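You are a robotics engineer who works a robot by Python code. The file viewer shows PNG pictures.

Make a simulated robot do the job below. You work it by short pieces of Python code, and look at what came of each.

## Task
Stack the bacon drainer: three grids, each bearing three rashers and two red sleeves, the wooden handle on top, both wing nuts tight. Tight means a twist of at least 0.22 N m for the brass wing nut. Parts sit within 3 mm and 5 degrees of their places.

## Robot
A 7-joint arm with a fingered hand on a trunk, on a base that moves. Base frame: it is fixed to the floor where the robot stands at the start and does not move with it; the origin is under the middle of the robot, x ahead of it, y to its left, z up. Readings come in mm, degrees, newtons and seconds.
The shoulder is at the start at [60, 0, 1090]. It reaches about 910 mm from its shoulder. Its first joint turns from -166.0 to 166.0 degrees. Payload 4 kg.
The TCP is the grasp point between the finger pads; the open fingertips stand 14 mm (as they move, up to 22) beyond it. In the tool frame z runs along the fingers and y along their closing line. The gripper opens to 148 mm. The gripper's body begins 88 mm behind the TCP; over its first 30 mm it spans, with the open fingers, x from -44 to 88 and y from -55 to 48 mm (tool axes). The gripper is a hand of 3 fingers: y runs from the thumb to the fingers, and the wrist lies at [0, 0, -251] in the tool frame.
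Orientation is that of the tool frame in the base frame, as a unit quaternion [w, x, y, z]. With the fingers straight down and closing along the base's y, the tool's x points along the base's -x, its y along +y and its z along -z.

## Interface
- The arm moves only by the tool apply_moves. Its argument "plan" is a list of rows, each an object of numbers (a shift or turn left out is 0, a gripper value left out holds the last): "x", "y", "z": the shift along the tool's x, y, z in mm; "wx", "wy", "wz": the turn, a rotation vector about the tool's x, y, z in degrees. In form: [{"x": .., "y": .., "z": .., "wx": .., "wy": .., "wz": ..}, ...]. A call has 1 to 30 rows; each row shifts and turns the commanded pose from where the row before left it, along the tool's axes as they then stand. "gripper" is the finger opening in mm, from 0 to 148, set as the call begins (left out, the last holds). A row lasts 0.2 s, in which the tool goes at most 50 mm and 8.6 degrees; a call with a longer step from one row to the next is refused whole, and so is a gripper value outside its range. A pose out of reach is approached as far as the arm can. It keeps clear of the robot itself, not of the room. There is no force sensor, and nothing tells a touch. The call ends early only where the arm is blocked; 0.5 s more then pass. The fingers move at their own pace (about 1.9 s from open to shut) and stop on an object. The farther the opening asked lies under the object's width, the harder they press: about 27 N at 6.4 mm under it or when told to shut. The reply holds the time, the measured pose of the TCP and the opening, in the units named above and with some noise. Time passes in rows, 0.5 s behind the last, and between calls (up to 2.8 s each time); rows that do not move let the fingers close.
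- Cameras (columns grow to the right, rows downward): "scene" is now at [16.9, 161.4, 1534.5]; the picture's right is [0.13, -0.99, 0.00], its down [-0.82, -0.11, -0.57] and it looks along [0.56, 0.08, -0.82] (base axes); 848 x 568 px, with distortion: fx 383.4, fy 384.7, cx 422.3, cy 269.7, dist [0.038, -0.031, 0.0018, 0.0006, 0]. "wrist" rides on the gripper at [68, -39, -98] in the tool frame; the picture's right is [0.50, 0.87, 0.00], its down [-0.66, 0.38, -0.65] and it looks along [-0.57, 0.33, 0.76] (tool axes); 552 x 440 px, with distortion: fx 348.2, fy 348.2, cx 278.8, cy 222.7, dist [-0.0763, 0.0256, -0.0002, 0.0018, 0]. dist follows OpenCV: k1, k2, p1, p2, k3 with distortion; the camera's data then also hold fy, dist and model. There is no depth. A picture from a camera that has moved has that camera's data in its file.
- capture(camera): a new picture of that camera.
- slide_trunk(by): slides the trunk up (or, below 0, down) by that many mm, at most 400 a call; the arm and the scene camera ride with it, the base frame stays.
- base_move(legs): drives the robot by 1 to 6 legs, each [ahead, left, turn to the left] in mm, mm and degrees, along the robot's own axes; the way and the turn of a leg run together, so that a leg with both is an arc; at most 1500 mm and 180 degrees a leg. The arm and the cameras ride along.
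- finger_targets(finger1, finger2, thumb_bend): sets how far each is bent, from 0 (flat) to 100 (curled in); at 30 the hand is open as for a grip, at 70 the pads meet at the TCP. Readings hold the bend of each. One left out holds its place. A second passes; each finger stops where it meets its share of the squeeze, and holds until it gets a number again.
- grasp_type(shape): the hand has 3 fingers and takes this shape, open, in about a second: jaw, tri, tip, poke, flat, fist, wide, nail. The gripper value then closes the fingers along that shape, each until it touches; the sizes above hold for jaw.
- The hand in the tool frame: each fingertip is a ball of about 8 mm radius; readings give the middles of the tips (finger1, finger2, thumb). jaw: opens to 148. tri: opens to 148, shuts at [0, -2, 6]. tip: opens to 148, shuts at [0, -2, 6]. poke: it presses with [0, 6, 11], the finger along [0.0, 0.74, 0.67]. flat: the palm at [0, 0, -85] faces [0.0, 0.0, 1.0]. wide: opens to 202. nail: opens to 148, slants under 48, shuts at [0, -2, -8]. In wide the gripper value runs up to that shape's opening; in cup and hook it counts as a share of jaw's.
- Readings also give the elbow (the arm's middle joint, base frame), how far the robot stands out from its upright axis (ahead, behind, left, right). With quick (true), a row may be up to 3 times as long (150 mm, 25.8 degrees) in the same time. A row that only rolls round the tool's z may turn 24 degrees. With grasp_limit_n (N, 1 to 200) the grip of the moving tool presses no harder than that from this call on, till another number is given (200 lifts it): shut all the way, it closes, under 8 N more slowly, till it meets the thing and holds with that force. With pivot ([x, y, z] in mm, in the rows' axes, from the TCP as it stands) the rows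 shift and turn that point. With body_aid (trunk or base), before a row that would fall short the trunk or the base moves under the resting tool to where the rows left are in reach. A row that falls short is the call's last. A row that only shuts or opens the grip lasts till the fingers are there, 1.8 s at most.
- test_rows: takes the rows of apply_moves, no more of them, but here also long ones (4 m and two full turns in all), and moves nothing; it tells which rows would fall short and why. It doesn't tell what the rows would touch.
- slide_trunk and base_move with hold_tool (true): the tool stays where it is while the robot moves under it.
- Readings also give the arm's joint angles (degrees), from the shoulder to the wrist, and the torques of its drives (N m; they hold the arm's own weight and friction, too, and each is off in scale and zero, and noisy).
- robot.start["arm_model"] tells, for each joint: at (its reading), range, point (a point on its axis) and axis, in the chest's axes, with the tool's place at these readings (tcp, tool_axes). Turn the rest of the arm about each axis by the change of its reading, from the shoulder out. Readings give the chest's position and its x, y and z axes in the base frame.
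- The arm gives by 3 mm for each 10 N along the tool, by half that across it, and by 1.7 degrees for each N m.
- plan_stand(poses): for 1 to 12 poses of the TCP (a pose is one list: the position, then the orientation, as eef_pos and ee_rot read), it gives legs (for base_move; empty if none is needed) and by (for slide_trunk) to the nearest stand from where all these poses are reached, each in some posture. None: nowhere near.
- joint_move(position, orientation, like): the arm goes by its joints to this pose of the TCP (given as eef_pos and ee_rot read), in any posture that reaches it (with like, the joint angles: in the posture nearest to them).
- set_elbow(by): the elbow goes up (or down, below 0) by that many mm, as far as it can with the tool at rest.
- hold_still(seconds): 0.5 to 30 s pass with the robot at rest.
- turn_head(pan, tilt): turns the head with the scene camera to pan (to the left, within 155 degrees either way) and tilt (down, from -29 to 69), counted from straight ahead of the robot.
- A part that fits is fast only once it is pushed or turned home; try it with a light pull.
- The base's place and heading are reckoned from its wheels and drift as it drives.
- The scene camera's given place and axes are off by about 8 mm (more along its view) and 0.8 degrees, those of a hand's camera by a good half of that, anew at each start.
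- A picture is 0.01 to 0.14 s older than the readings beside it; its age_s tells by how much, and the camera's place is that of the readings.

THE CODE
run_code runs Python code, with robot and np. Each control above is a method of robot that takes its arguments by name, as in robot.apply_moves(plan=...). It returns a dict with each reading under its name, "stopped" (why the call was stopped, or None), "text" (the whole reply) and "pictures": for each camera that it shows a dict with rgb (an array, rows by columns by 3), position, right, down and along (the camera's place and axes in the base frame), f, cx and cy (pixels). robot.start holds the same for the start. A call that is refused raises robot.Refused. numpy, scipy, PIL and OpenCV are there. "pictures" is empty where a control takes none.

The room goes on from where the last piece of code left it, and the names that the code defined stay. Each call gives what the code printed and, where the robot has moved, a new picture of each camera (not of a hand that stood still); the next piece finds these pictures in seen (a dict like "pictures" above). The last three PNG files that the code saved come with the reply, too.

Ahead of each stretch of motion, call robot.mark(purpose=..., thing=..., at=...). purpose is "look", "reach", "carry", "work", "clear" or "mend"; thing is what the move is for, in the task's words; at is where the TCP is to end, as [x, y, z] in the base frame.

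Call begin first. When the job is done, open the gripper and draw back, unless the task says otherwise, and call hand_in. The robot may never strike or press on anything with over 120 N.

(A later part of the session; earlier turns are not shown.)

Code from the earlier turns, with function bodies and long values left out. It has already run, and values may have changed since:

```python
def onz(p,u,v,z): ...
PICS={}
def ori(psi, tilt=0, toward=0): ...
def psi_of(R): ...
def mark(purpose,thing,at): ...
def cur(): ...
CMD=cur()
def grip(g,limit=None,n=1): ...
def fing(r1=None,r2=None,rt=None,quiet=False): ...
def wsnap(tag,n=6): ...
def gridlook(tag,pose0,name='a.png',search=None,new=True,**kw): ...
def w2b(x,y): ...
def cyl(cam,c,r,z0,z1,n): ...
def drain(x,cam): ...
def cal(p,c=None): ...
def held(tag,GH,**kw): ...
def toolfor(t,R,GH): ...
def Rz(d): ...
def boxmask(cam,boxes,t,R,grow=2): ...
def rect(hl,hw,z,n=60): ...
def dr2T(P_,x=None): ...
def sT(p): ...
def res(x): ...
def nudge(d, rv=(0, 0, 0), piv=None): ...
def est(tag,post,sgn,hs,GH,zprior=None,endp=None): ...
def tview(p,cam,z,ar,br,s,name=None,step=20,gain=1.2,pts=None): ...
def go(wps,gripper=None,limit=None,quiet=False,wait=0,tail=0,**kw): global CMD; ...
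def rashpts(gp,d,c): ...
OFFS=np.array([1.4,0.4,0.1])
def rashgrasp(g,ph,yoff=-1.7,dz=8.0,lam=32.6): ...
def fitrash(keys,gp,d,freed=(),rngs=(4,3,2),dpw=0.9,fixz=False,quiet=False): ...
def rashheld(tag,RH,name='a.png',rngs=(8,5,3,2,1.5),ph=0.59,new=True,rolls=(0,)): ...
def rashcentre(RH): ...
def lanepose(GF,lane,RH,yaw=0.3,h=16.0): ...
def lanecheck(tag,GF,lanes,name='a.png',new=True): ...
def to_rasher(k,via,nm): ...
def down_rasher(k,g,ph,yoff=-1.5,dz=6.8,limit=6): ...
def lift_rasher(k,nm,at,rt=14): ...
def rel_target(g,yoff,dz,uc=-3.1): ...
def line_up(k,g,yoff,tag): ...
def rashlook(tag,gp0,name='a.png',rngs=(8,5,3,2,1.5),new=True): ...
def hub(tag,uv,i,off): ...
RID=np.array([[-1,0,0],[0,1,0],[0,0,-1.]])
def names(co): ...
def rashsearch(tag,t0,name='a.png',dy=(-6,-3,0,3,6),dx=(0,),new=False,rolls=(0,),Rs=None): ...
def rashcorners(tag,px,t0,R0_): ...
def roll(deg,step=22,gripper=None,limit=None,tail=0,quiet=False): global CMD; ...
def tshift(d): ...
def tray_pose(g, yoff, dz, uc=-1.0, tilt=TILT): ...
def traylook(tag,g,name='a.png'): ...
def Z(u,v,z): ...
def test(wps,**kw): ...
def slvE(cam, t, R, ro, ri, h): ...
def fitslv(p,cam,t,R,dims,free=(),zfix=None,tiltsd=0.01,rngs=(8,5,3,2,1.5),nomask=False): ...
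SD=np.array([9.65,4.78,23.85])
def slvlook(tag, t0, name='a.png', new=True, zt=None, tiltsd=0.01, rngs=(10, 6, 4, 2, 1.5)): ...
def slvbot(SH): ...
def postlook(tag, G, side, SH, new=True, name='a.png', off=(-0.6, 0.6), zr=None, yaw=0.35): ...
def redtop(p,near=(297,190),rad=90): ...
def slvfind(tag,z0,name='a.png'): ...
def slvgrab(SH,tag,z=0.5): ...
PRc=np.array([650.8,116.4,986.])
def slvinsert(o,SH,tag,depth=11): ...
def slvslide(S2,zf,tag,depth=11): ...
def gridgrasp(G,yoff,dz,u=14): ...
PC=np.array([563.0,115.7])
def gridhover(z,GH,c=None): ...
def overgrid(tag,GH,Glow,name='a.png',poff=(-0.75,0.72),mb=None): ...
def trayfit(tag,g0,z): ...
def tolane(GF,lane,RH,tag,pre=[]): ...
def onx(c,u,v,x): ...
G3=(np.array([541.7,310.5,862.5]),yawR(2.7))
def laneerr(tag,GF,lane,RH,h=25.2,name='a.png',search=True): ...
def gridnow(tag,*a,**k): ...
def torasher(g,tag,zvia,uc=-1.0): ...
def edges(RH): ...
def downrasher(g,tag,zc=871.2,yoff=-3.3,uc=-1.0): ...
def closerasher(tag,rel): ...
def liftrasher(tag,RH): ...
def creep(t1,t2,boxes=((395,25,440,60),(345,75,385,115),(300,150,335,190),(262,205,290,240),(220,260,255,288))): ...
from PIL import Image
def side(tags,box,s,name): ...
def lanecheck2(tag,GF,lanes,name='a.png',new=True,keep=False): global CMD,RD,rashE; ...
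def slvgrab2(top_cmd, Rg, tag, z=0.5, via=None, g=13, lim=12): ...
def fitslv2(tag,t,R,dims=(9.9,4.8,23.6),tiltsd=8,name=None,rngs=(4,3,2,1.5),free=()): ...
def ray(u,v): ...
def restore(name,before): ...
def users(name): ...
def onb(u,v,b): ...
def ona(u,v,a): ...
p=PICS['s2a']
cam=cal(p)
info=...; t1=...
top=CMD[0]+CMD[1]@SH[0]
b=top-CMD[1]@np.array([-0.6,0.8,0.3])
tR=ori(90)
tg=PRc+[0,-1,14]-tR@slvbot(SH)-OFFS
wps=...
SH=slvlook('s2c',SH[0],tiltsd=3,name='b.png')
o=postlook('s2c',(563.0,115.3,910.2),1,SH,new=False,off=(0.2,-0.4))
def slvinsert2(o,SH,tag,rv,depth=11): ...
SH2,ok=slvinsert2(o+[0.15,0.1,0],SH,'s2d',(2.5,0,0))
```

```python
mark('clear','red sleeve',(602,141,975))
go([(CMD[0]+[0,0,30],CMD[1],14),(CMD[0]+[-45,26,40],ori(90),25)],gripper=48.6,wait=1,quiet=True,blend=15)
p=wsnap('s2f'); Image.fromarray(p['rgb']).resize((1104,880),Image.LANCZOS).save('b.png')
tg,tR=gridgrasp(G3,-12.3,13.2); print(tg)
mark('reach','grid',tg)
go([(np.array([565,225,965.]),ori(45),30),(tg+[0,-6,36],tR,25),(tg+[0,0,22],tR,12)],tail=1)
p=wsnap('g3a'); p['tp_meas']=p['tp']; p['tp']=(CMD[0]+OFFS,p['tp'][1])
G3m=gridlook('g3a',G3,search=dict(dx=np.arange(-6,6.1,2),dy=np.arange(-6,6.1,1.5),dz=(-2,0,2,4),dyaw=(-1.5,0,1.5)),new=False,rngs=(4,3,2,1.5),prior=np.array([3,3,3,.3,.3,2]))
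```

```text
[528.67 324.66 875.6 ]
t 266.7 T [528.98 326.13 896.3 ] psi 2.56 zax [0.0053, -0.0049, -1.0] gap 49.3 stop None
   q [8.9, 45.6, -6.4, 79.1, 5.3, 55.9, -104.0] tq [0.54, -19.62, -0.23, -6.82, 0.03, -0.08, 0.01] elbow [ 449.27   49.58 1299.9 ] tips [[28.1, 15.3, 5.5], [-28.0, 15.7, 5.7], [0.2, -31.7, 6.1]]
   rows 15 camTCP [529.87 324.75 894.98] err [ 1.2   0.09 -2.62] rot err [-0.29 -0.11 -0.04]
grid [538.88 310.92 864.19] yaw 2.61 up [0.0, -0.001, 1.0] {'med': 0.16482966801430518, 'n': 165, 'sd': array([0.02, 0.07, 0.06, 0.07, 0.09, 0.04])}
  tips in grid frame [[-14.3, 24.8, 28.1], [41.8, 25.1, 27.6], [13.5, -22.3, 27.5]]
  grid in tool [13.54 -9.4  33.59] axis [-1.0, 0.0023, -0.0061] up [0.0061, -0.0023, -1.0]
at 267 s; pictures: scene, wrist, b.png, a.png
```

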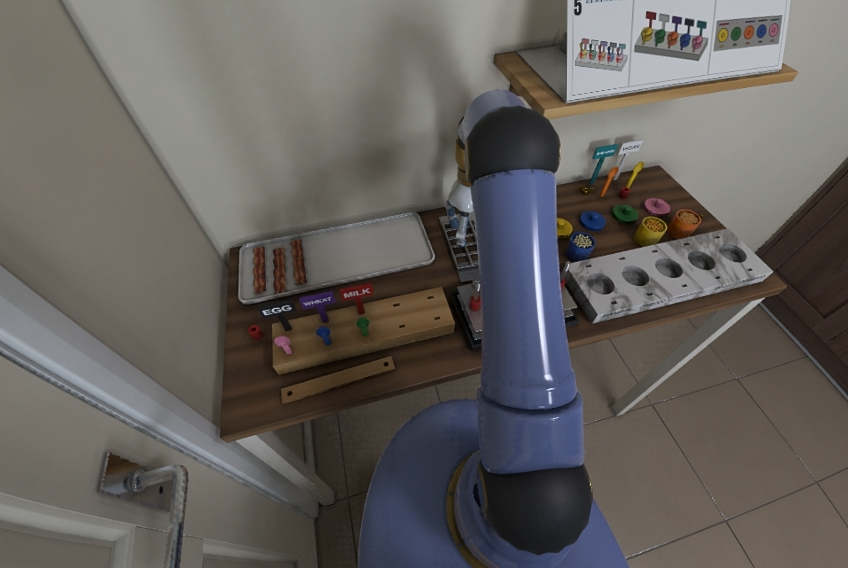

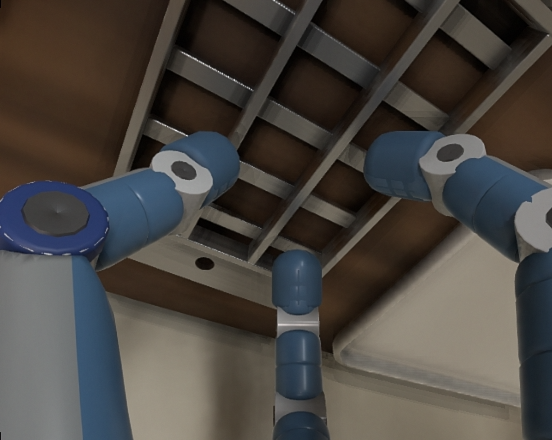

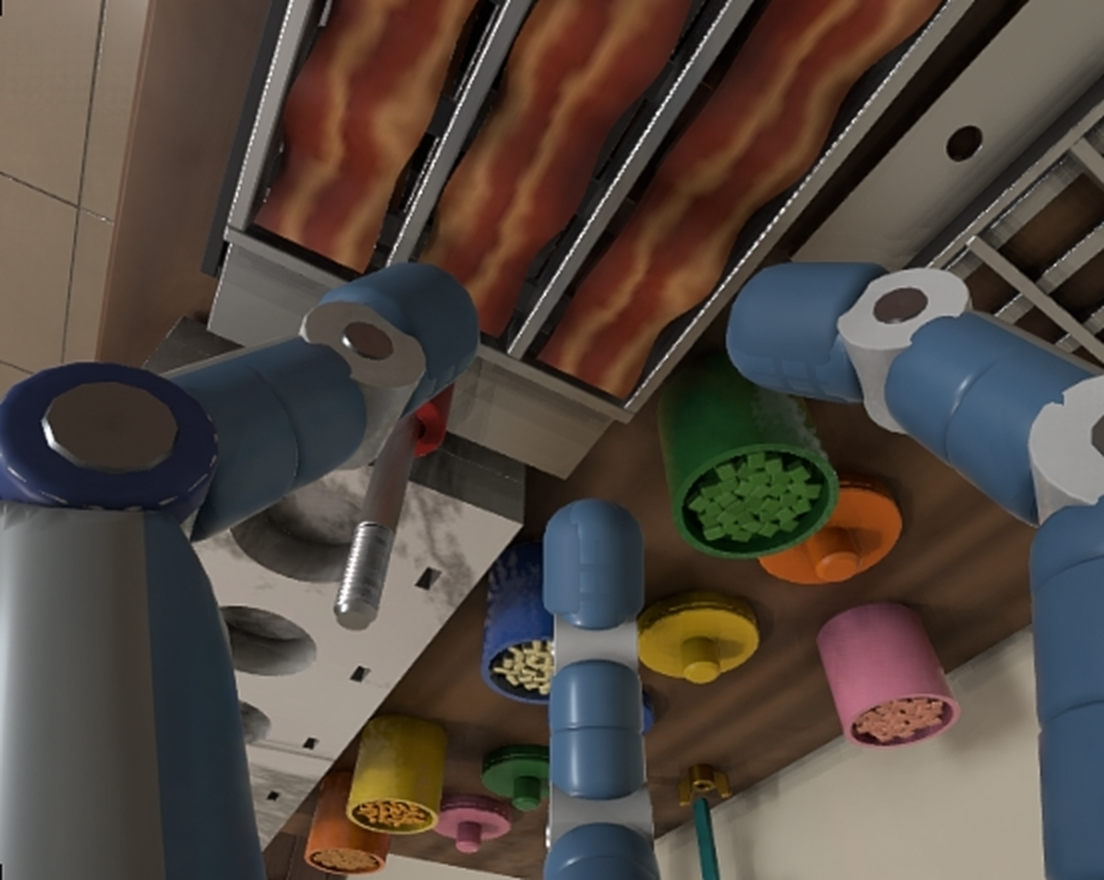

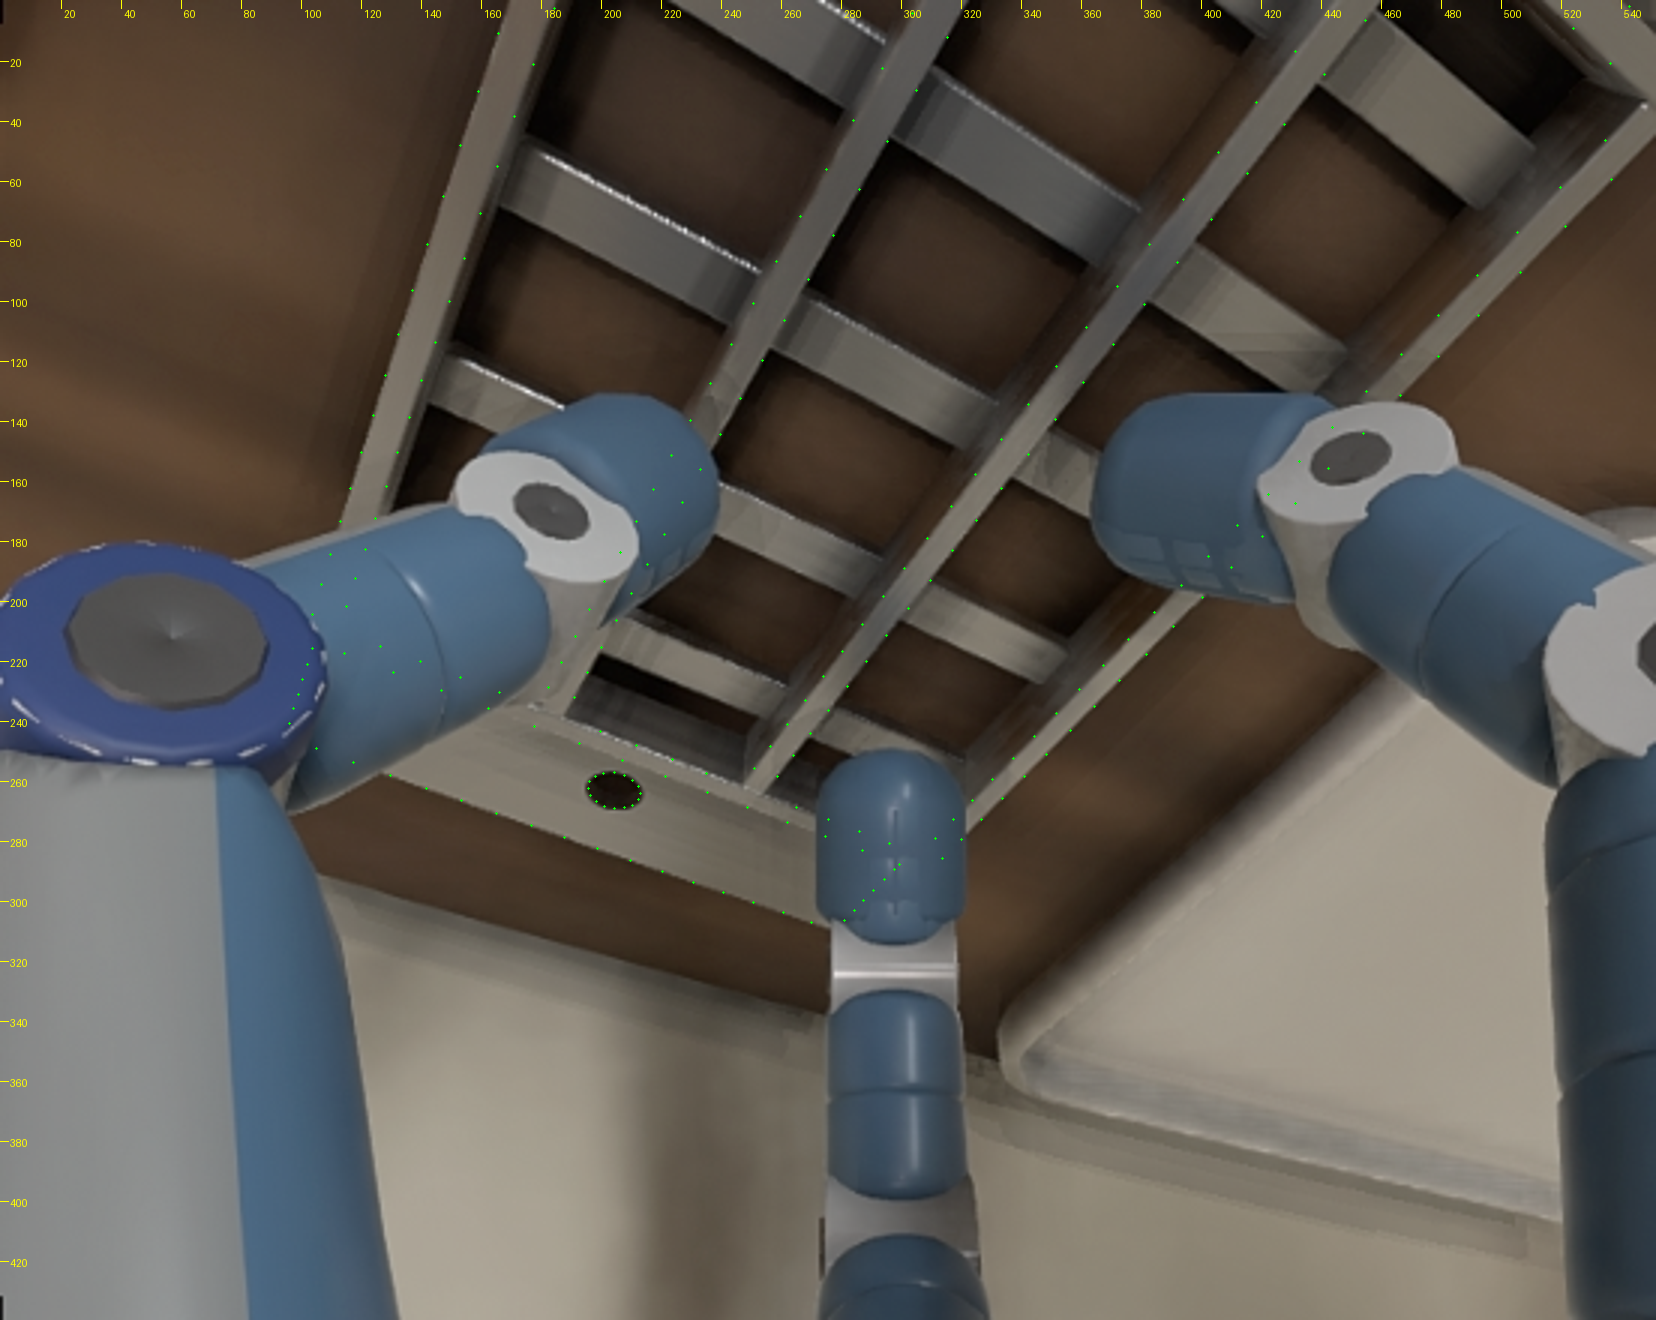

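```python
fing(None,None,44,quiet=True)
tg,tR=gridgrasp(G3m,-12.3,13.4); print(tg-CMD[0])
go([(tg+[0,0,14],tR,6),(tg,tR,5)],blend=8,limit=18,tail=1)
G_=held('g3b0',(np.array([14,-12.3,13.]),RID),name=None,search=dict(dx=(-1.5,0,1.5),dy=np.arange(-3,3.1,1),dz=(-1.5,0,1.5),dyaw=(0,)),rngs=(4,3,2,1.5),prior=np.array([3,3,3,.5,.5,2]))
if 11.5<G_[0][2]<14.3:
    fing(None,None,28)
    GH=held('g3b',(np.array([13.5,-4,13.]),RID),search=dict(dx=(-1.5,0,1.5),dy=np.arange(-8,4.1,1),dz=(-1.5,0,1.5),dyaw=(-1,0,1)),rngs=(4,3,2,1.5),prior=np.array([3,3,3,2,2,2]))
for k_ in ['g2b','g2c']: print(k_,PICS[k_]['rd']['fingertips'],PICS[k_]['rd']['joint torques'])
```

```text
[ -2.84   0.4  -20.11]
t 268.9 T [525.71 323.42 875.6 ] psi 2.79 zax [0.0013, -0.0043, -1.0] gap 51.5 stop None
   q [8.7, 47.1, -6.1, 80.1, 5.3, 53.3, -103.6] tq [0.41, -20.89, -0.25, -6.08, -0.03, -0.07, -0.03] elbow [ 446.9    57.65 1287.7 ] tips [[28.1, 15.3, 5.5], [-28.0, 15.7, 5.7], [-0.6, -44.8, 5.7]]
   rows 6 camTCP [523.48 323.78 875.28] err [-2.35 -1.28 -2.21] rot err [-0.23 -0.06 -0.17]
grid [536.3  310.59 862.15] yaw 2.63 up [0.001, -0.003, 1.0] {'med': 0.20137651155414385, 'n': 173, 'sd': array([0.02, 0.08, 0.05, 0.06, 0.07, 0.04])}
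  tips in grid frame [[-15.5, 28.8, 7.7], [40.6, 29.0, 7.2], [13.1, -31.4, 7.5]]
  grid in tool [ 12.5  -13.43  13.2 ] axis [-1.0, 0.0026, -0.0068] up [0.0068, -0.002, -1.0]
t 270.2 T [525.84 323.49 876.  ] psi 2.79 zax [0.0013, -0.0043, -1.0] gap 41.0 stop None
   q [8.7, 47.1, -6.0, 80.1, 5.3, 53.4, -103.7] tq [0.58, -19.58, 0.31, -6.56, 0.1, 0.06, -0.06] elbow [ 446.9    57.65 1287.7 ] tips [[28.4, 21.4, 6.4], [-27.2, 21.9, 5.9], [-0.4, -27.2, 6.3]]
   bend [55.0, 55.0, 60.0] camTCP [523.6  323.89 875.66] err [-2.23 -1.18 -1.83] rot err [-0.19 -0.01 -0.16]
grid [524.81 310.9  862.16] yaw 1.99 up [0.002, -0.003, 1.0] {'med': 0.19723500162644383, 'n': 170, 'sd': array([0.02, 0.2 , 0.06, 0.08, 0.08, 0.05])}
  tips in grid frame [[-15.2, 23.5, 7.2], [40.4, 23.2, 7.3], [13.0, -25.5, 7.2]]
  grid in tool [12.86 -1.84 13.55] axis [-0.9999, 0.0135, -0.0066] up [0.0066, -0.0022, -1.0]
g2b [[28.2, 21.9, 5.6], [-28.5, 21.7, 6.1], [-0.1, -26.8, 5.6]] [0.23, -19.67, 1.8, -6.35, 0.32, -0.04, -0.05]
g2c [[27.9, 22.9, 6.3], [-28.3, 22.3, 6.5], [0.0, -26.1, 5.5]] [0.17, -20.32, 0.78, -7.66, 0.0, 0.04, -0.02]
at 270 s; pictures: scene, wrist, a.png
```

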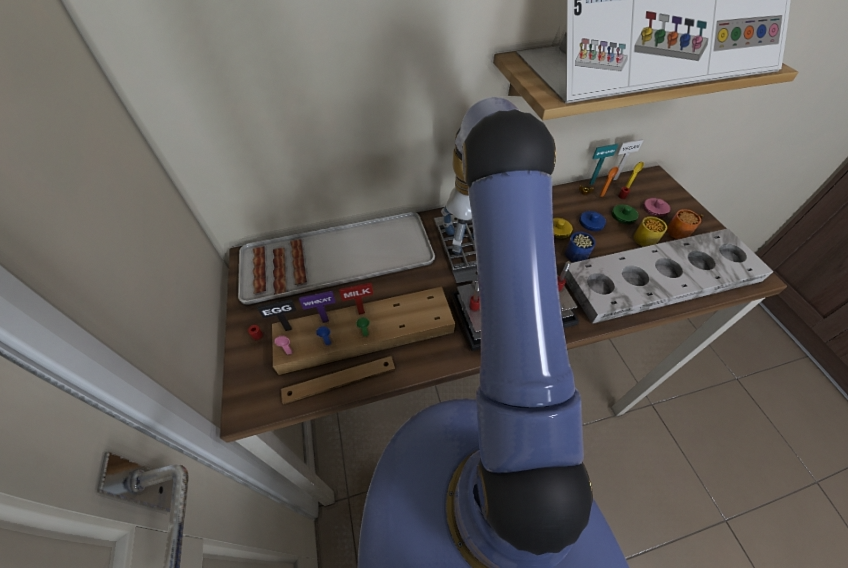

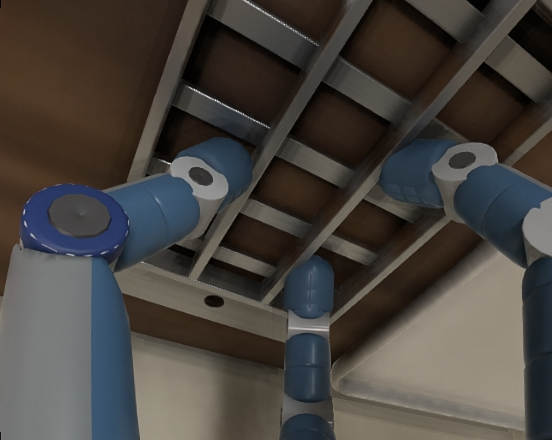

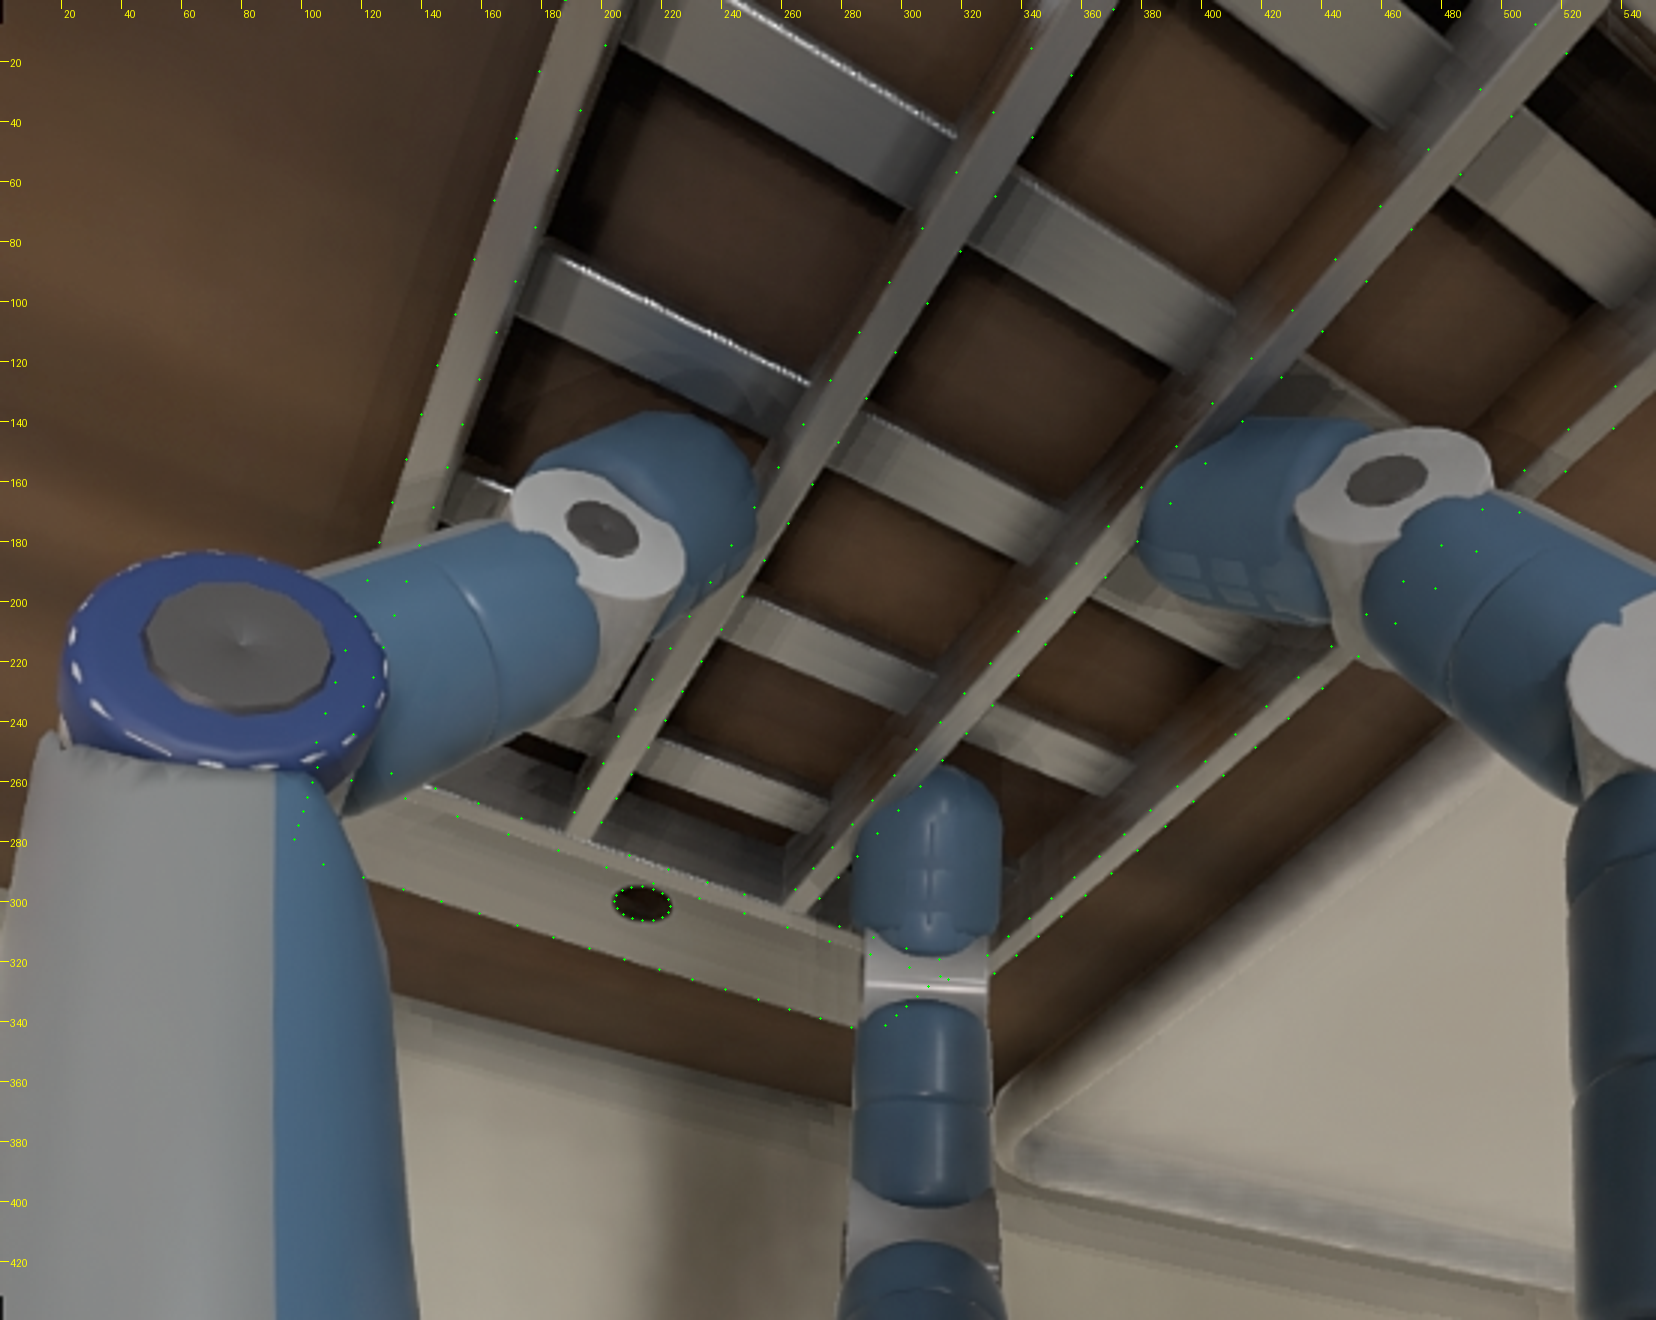

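```python
mark('carry','grid',(576,118,951))
go([(CMD[0]+[0,0,10],CMD[1],6),(CMD[0]+[2,-6,45],CMD[1],18)],blend=15,tail=1)
GH=held('g3c',GH,name=None,search=dict(dx=(-1.5,0,1.5),dy=np.arange(-2,2.1,1),dz=(-1.5,0,1.5),dyaw=(-1,0,1)),rngs=(6,4,3,2,1.5),prior=np.array([3,3,3,3,3,2]))
```

```text
t 271.6 T [526.89 318.82 921.8 ] psi 2.79 zax [0.0016, -0.0023, -1.0] gap 41.4 stop None
   q [9.0, 42.3, -6.1, 80.2, 4.6, 57.9, -103.5] tq [0.49, -20.73, -0.31, -7.53, -0.06, 0.05, -0.03] elbow [ 445.47   39.23 1315.1 ] tips [[27.4, 22.7, 5.7], [-27.2, 23.3, 5.4], [-0.4, -27.2, 6.3]]
   rows 6 camTCP [526.35 317.98 919.76] err [-1.48 -1.08 -2.73] rot err [-0.2  -0.16 -0.19]
grid [527.48 305.06 906.08] yaw 2.13 up [-0.04, -0.01, 0.999] {'med': 0.20956111172726855, 'n': 149, 'sd': array([0.03, 0.22, 0.07, 0.08, 0.08, 0.05])}
  tips in grid frame [[-14.2, 24.3, 9.1], [40.4, 24.2, 8.6], [13.0, -25.9, 6.3]]
  grid in tool [12.81 -1.71 13.72] axis [-0.9998, 0.0117, -0.0149] up [0.0153, 0.0364, -0.9992]
at 272 s; pictures: scene, wrist
```

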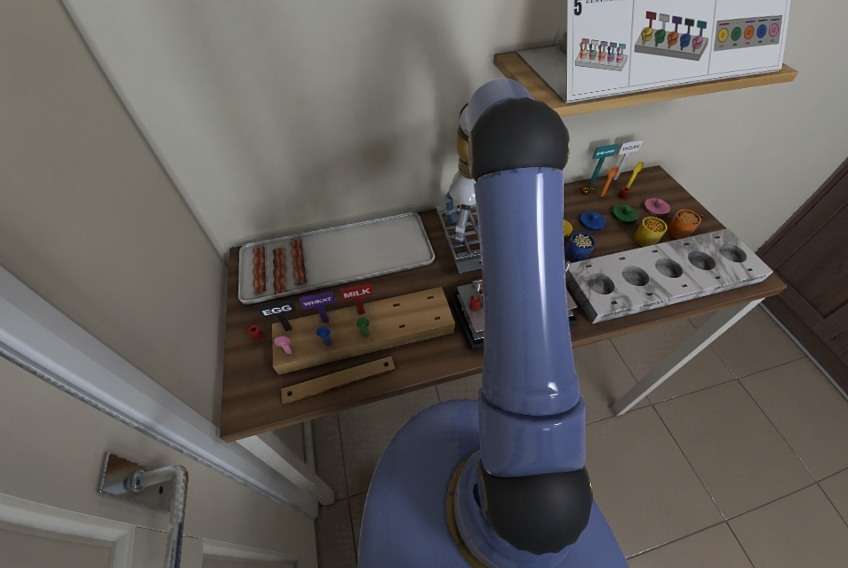

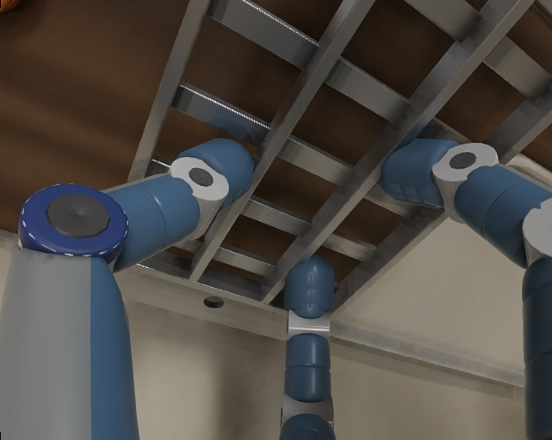

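```python
def held_old(tag,GH,**kw):
    p=PICS[tag]; tp,Rt=p['tp']; t,R=gridlook(tag,(tp+Rt@GH[0],Rt@GH[1]),new=False,name=None,**kw); return Rt.T@(t-tp),Rt.T@R
for k_ in ['g2b','g2c','g2d','g2e','g2g']:
    print(k_); held_old(k_,(np.array([13,-2,12.]),RID),search=dict(dx=(-1.5,0,1.5),dy=np.arange(-3,3.1,1),dz=(-1.5,0,1.5),dyaw=(-1,0,1)),rngs=(6,4,3,2,1.5),prior=np.array([3,3,3,3,3,2]))
```

```text
g2b
grid [529.89 311.71 873.75] yaw 2.63 up [-0.0, -0.005, 1.0] {'med': 0.27513571351392296, 'n': 170, 'sd': array([0.03, 0.23, 0.07, 0.08, 0.09, 0.06])}
  tips in grid frame [[-13.5, 23.6, 5.9], [43.2, 23.1, 5.2], [14.5, -25.2, 6.0]]
  grid in tool [14.52 -1.62 11.52] axis [-1.0, 0.0054, -0.0023] up [0.0023, -0.0038, -1.0]
g2c
grid [528.21 307.56 920.04] yaw 2.84 up [-0.048, -0.01, 0.999] {'med': 0.28946270625542037, 'n': 139, 'sd': array([0.04, 0.31, 0.1 , 0.11, 0.12, 0.07])}
  tips in grid frame [[-14.2, 23.4, 6.6], [42.0, 22.6, 5.9], [13.5, -25.6, 5.1]]
  grid in tool [13.55 -0.75 11.75] axis [-1.0, 0.0042, -0.0077] up [0.0078, 0.0425, -0.9991]
g2d
grid [563.46 115.32 999.94] yaw 89.94 up [-0.01, 0.014, 1.0] {'med': 0.17058344461180666, 'n': 140, 'sd': array([0.18, 0.03, 0.07, 0.08, 0.08, 0.05])}
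  tips in grid frame [[-14.0, 23.5, 7.0], [42.2, 22.8, 5.8], [13.8, -25.6, 4.8]]
  grid in tool [13.79 -0.85 11.85] axis [-0.9999, 0.0025, -0.0162] up [0.0163, 0.0512, -0.9986]
g2e
grid [562.88 116.58 994.2 ] yaw 89.44 up [-0.009, 0.003, 1.0] {'med': 0.18135698227296496, 'n': 143, 'sd': array([0.19, 0.03, 0.07, 0.08, 0.08, 0.05])}
  tips in grid frame [[-13.9, 23.5, 7.0], [42.3, 22.8, 5.8], [13.9, -25.6, 4.8]]
  grid in tool [13.83 -0.84 11.84] axis [-0.9999, 0.0027, -0.0163] up [0.0164, 0.0511, -0.9986]
g2g
grid [562.54 114.23 910.59] yaw 89.59 up [-0.007, 0.002, 1.0] {'med': 0.14535939119840338, 'n': 157, 'sd': array([0.18, 0.03, 0.06, 0.07, 0.08, 0.05])}
  tips in grid frame [[-14.0, 22.9, 6.9], [42.2, 22.5, 5.7], [14.0, -26.0, 4.7]]
  grid in tool [13.82 -0.37 11.75] axis [-0.9999, -0.0017, -0.0166] up [0.0164, 0.0517, -0.9985]
at 272 s; pictures: none, as the robot has not moved
```

```python
go([(np.array([530,298,975.]),ori(8),22)],tail=1,w=7,quiet=True)
GH=held('g3d',GH,name=None,rngs=(4,3,2,1.5),prior=np.array([3,3,3,3,3,2]))
```

```text
grid [529.59 286.58 959.74] yaw 7.59 up [-0.039, -0.013, 0.999] {'med': 0.21916424097513168, 'n': 131, 'sd': array([0.03, 0.23, 0.07, 0.11, 0.1 , 0.06])}
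  tips in grid frame [[-14.0, 24.2, 9.1], [40.6, 24.3, 8.5], [13.3, -25.9, 6.3]]
  grid in tool [13.03 -1.7  13.71] axis [-0.9998, 0.0112, -0.0168] up [0.0172, 0.0358, -0.9992]
at 273 s; pictures: scene, wrist
```

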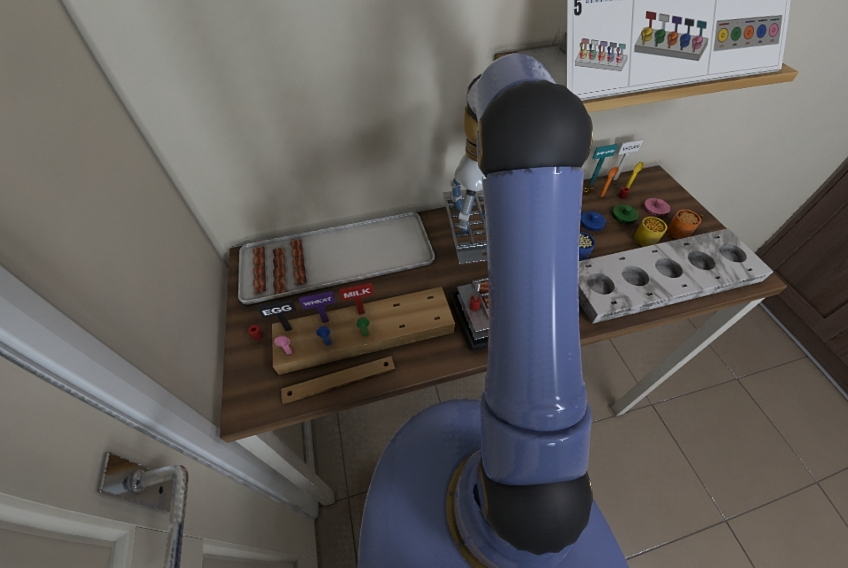

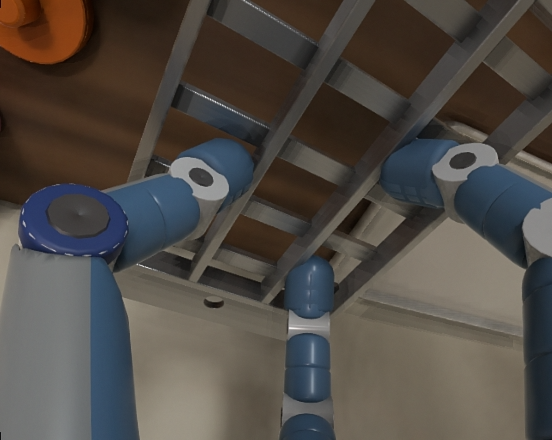

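```python
tg,tR=gridhover(999.5,GH,c=PC+[-0.3,-1.0]); print(tg,psi_of(tR),tR[:,2])
wps=[(np.array([533,285,1003.]),ori(14),25),(np.array([542,250,1024.]),ori(37),28),(tg+[0,6,10],tR,28),(tg,tR,10)]
go(wps,tail=1,w=7)
GH=held('g3e',GH,name=None,rngs=(4,3,2,1.5),prior=np.array([3,3,3,3,3,2]))
o=overgrid('g3e',GH,(563.0,115.3,910.2),poff=(0.3,-0.7))
```

```text
[ 574.57  115.46 1012.94] 90.24243723320332 [-0.02  0.04 -1.  ]
t 276.4 T [ 573.08  115.3  1012.  ] psi 90.47 zax [-0.0123, 0.0332, -0.9994] gap 41.4 stop None
   q [3.0, 7.8, -27.5, 118.1, 6.4, 53.9, -34.0] tq [0.34, -10.02, -0.07, -7.48, 0.01, 0.03, -0.06] elbow [ 423.67 -131.47 1420.7 ] tips [[27.4, 22.7, 5.7], [-27.2, 23.3, 5.4], [-0.4, -27.2, 6.3]]
   rows 16 camTCP [ 574.53  115.12 1011.85] err [-0.04 -0.34 -1.08] rot err [-0.11 -0.36 -0.14]
grid [562.15 114.1  997.73] yaw 89.74 up [-0.01, 0.005, 1.0] {'med': 0.16233890082804342, 'n': 147, 'sd': array([0.19, 0.03, 0.06, 0.08, 0.08, 0.05])}
  tips in grid frame [[-14.7, 24.1, 9.8], [39.9, 24.1, 9.0], [12.5, -26.0, 6.6]]
  grid in tool [12.22 -1.58 14.21] axis [-0.9997, 0.0116, -0.0205] up [0.021, 0.0393, -0.999]
lower [562.59 116.17 909.75] yaw 0.46 {'med': 0.10464429364984912, 'n': 70, 'sd': array([0.2 , 0.07, 0.22, 0.1 , 0.1 , 0.07])}
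post top - hole bottom  L [ 0.7  1.1 -7.3]  R [ 0.71  1.7  -9.05] held up [-0.01, 0.005, 1.0]
at 276 s; pictures: scene, wrist, a.png
```

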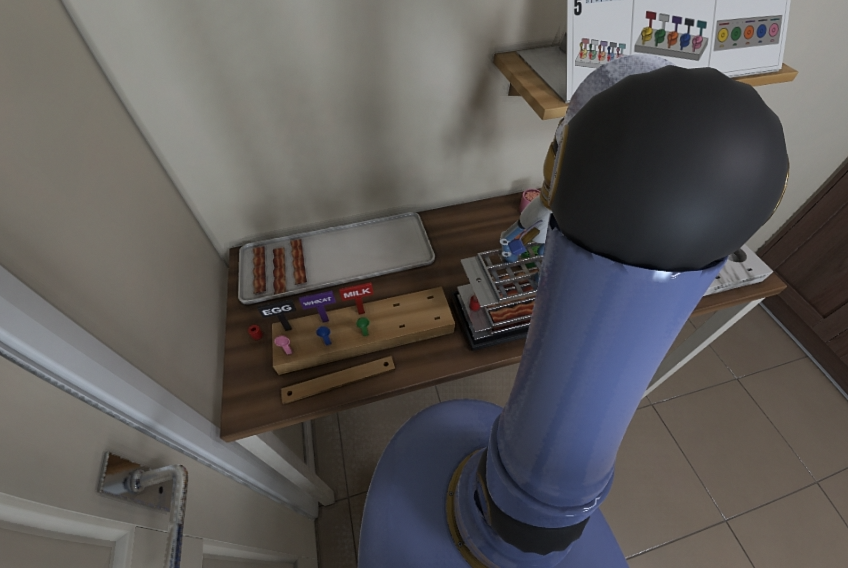

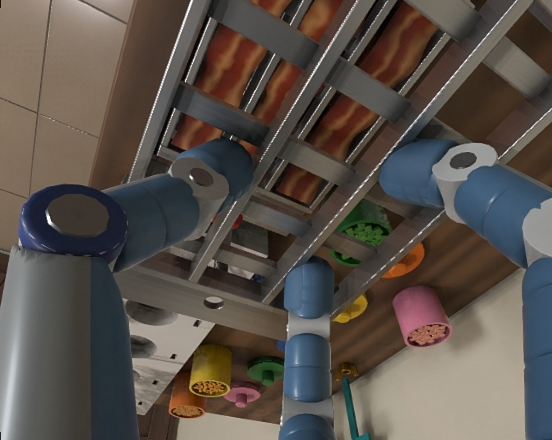

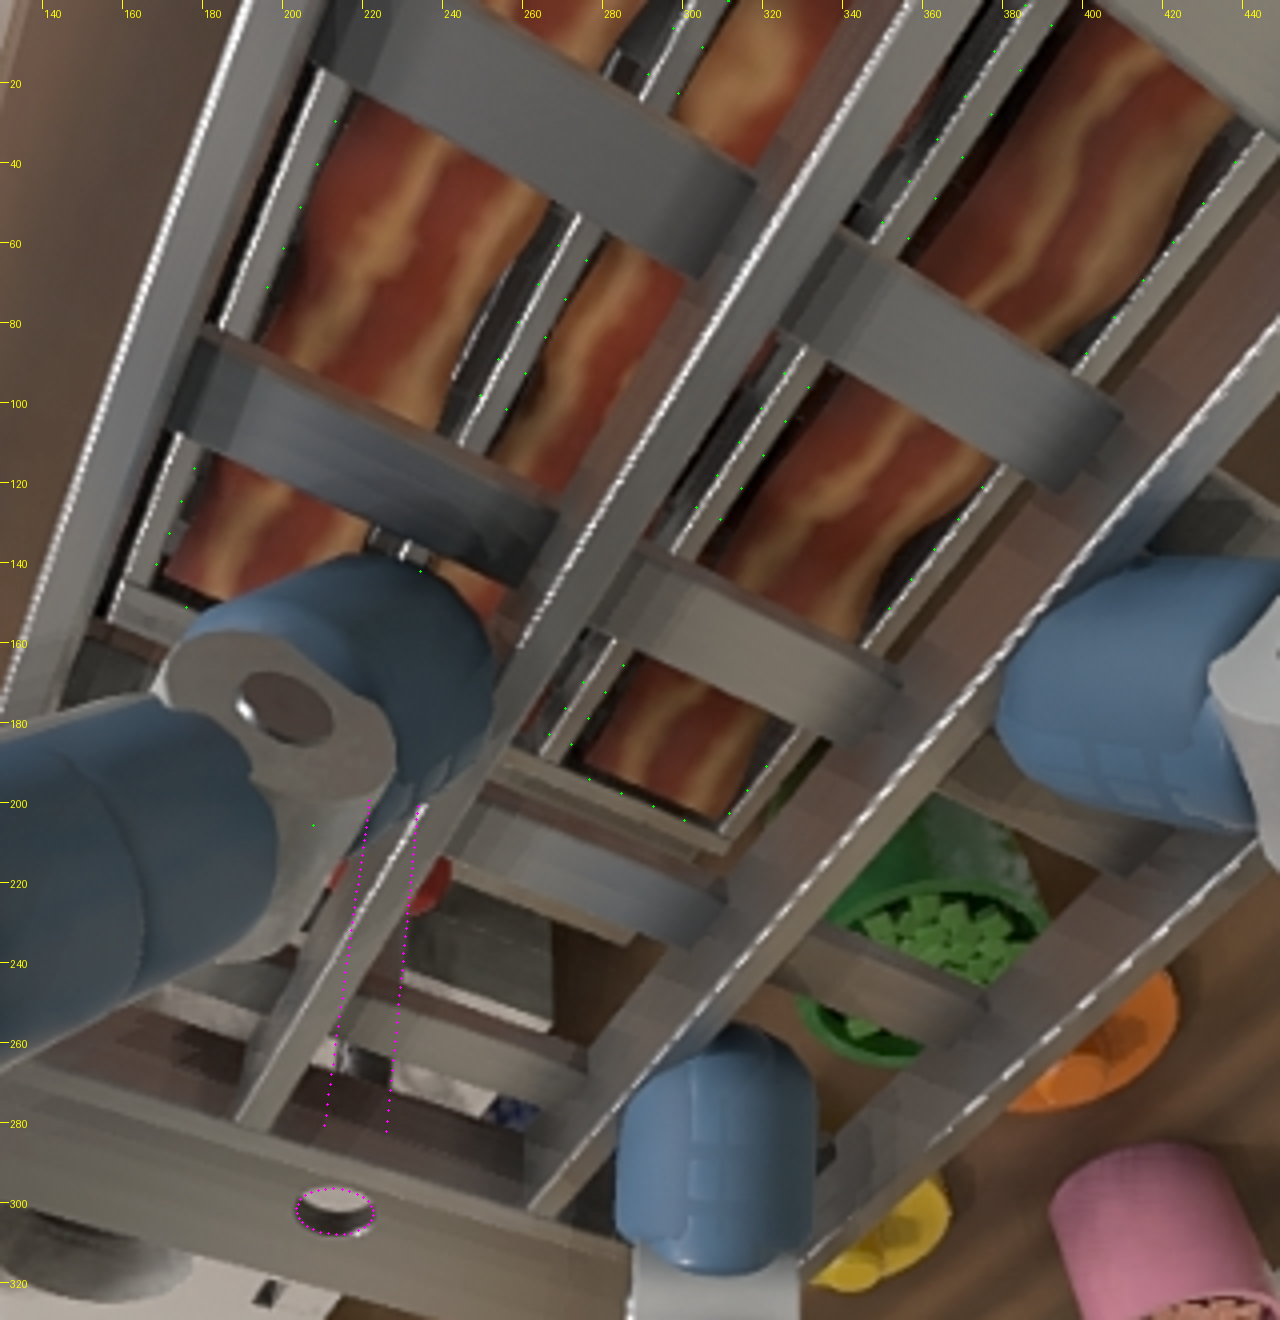

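```python
go([(*nudge((0.6,0.9,-4.5),(0.3,0.55,0.2),GH[0]),4)],blend=6,tail=1)
GH=held('g3f',GH,name=None,rngs=(3,2,1.5),prior=np.array([3,3,3,3,3,2]))
o=overgrid('g3f',GH,(563.0,115.3,910.2),poff=(0.3,-0.7))
```

```text
t 277.2 T [ 573.88  116.64 1008.1 ] psi 90.31 zax [-0.026, 0.038, -0.9989] gap 41.4 stop None
   q [3.8, 8.6, -27.5, 118.1, 8.0, 53.6, -35.6] tq [0.68, -10.16, -0.25, -6.87, 0.12, -0.06, -0.07] elbow [ 424.14 -129.84 1418.9 ] tips [[27.4, 22.7, 5.7], [-27.2, 23.3, 5.4], [-0.4, -27.2, 6.3]]
   rows 3 camTCP [ 574.43  114.7  1007.58] err [-0.87 -1.63 -0.74] rot err [-0.13  0.11 -0.34]
grid [561.78 113.76 993.66] yaw 89.74 up [0.007, 0.0, 1.0] {'med': 0.17723447818290541, 'n': 144, 'sd': array([0.19, 0.03, 0.07, 0.09, 0.09, 0.05])}
  tips in grid frame [[-14.7, 24.1, 9.8], [39.9, 24.1, 8.9], [12.5, -26.0, 6.7]]
  grid in tool [12.23 -1.58 14.23] axis [-0.9997, 0.0116, -0.021] up [0.0214, 0.0388, -0.999]
lower [561.52 114.41 909.79] yaw 0.39 {'med': 0.10283484046664815, 'n': 68, 'sd': array([0.28, 0.08, 0.22, 0.1 , 0.1 , 0.07])}
post top - hole bottom  L [ 0.06 -0.26 -4.71]  R [ 0.07  0.16 -3.44] held up [0.007, 0.0, 1.0]
at 277 s; pictures: scene, wrist, a.png
```

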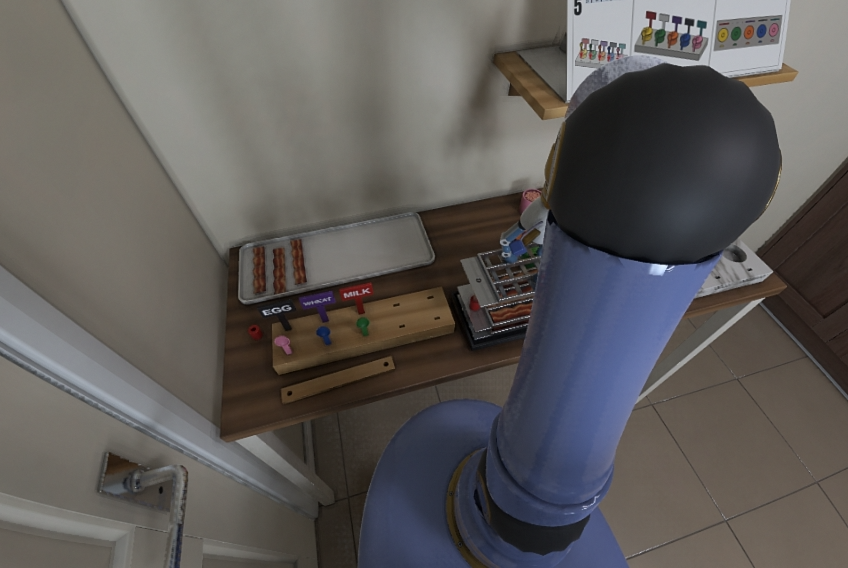

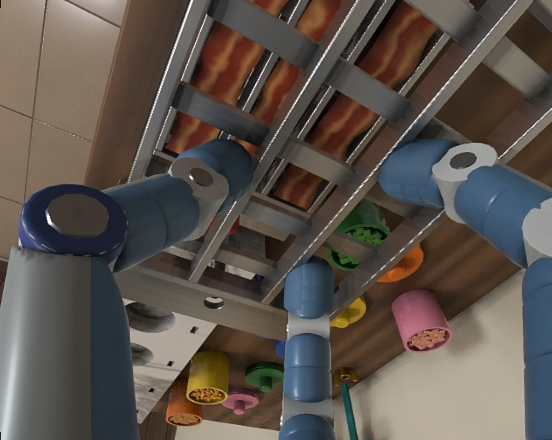

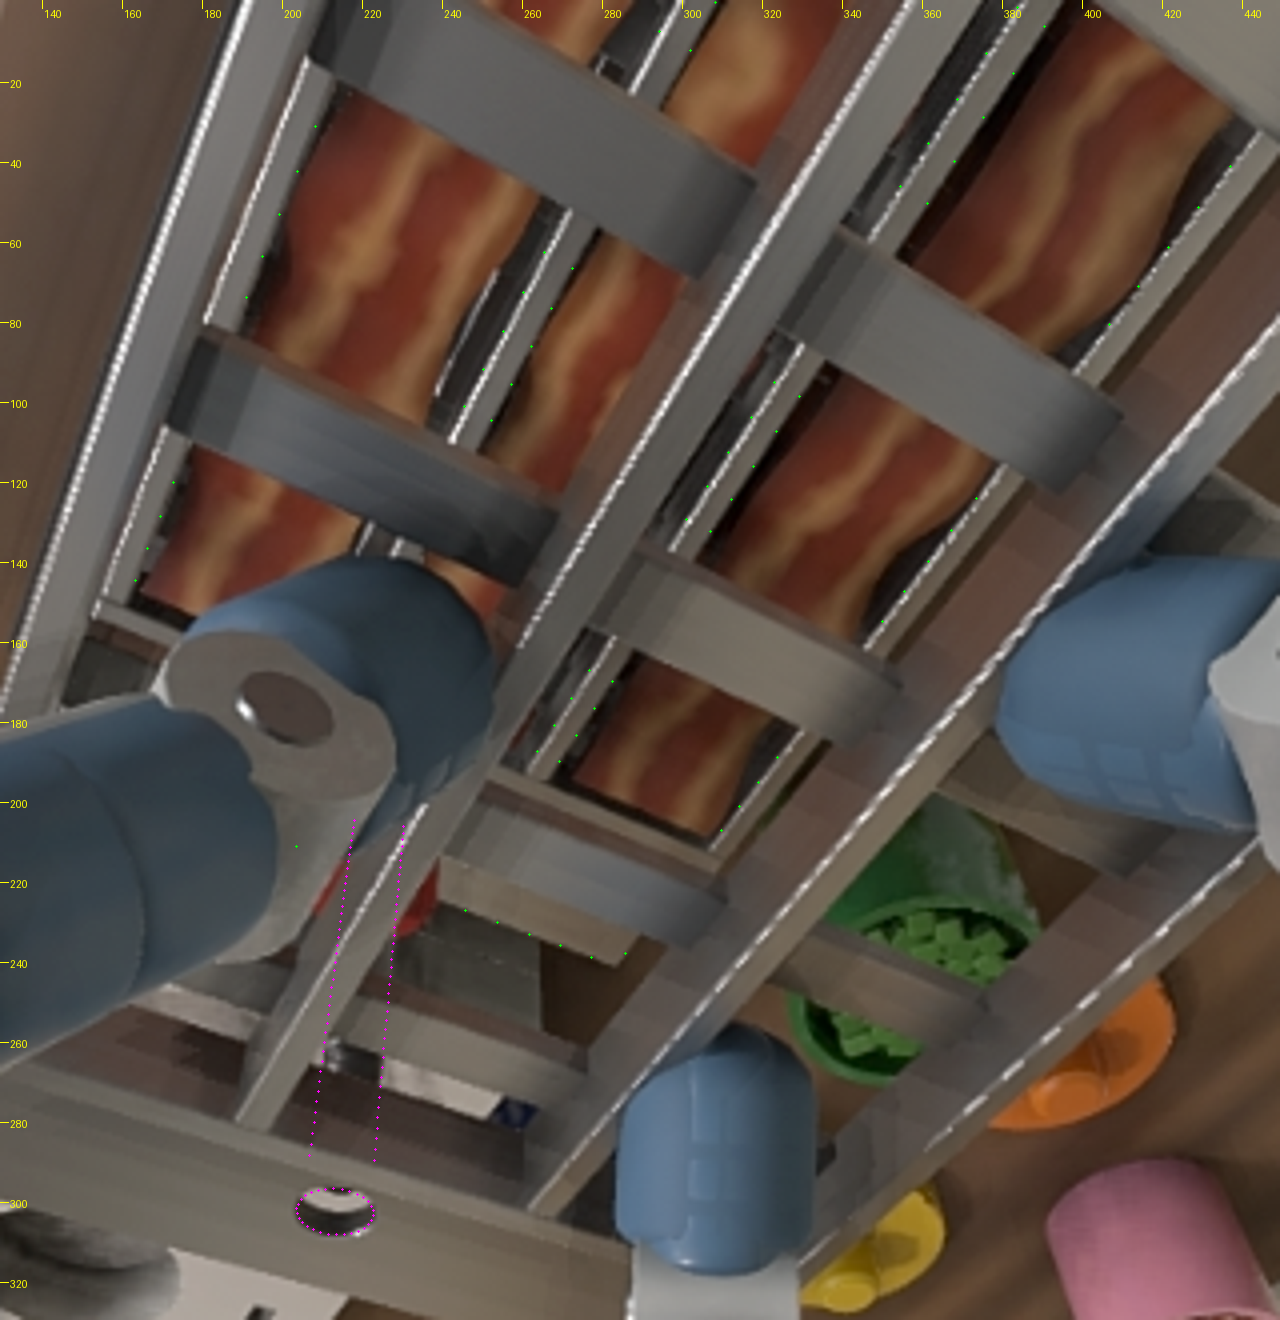

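```python
go([(*nudge((0.2,-0.2,-12)),3)],blend=5,tail=1)
GH2=held('g3g',GH,name=None,rngs=(5,3,2,1.5),prior=np.array([3,3,3,3,3,2]))
o=overgrid('g3g',GH2,(563.0,115.3,910.2),poff=(0.3,-0.7))
```

```text
t 278.4 T [574.54 116.76 997.  ] psi 90.31 zax [-0.0288, 0.0384, -0.9988] gap 41.3 stop None
   q [4.1, 9.8, -27.3, 119.0, 8.9, 51.6, -36.6] tq [0.47, -11.31, -0.34, -6.75, 0.08, -0.05, 0.0] elbow [ 425.07 -125.53 1414.  ] tips [[27.4, 22.7, 5.7], [-27.2, 23.3, 5.4], [-0.4, -27.2, 6.3]]
   rows 6 camTCP [575.12 115.62 995.62] err [-0.38 -0.51 -0.7 ] rot err [-0.19  0.03 -0.3 ]
grid [562.46 114.64 981.64] yaw 89.70 up [0.004, 0.001, 1.0] {'med': 0.18607306646931596, 'n': 139, 'sd': array([0.2 , 0.03, 0.07, 0.09, 0.1 , 0.05])}
  tips in grid frame [[-14.6, 24.1, 9.9], [40.0, 24.1, 8.9], [12.5, -26.0, 6.7]]
  grid in tool [12.27 -1.59 14.28] axis [-0.9997, 0.0119, -0.0228] up [0.0232, 0.0388, -0.999]
lower [562.02 114.49 909.81] yaw 0.38 {'med': 0.12136964582501007, 'n': 53, 'sd': array([0.37, 0.11, 0.35, 0.1 , 0.1 , 0.08])}
post top - hole bottom  L [-0.12 -0.97  7.61]  R [-0.12 -0.72  8.34] held up [0.004, 0.001, 1.0]
at 278 s; pictures: scene, wrist, a.png
```

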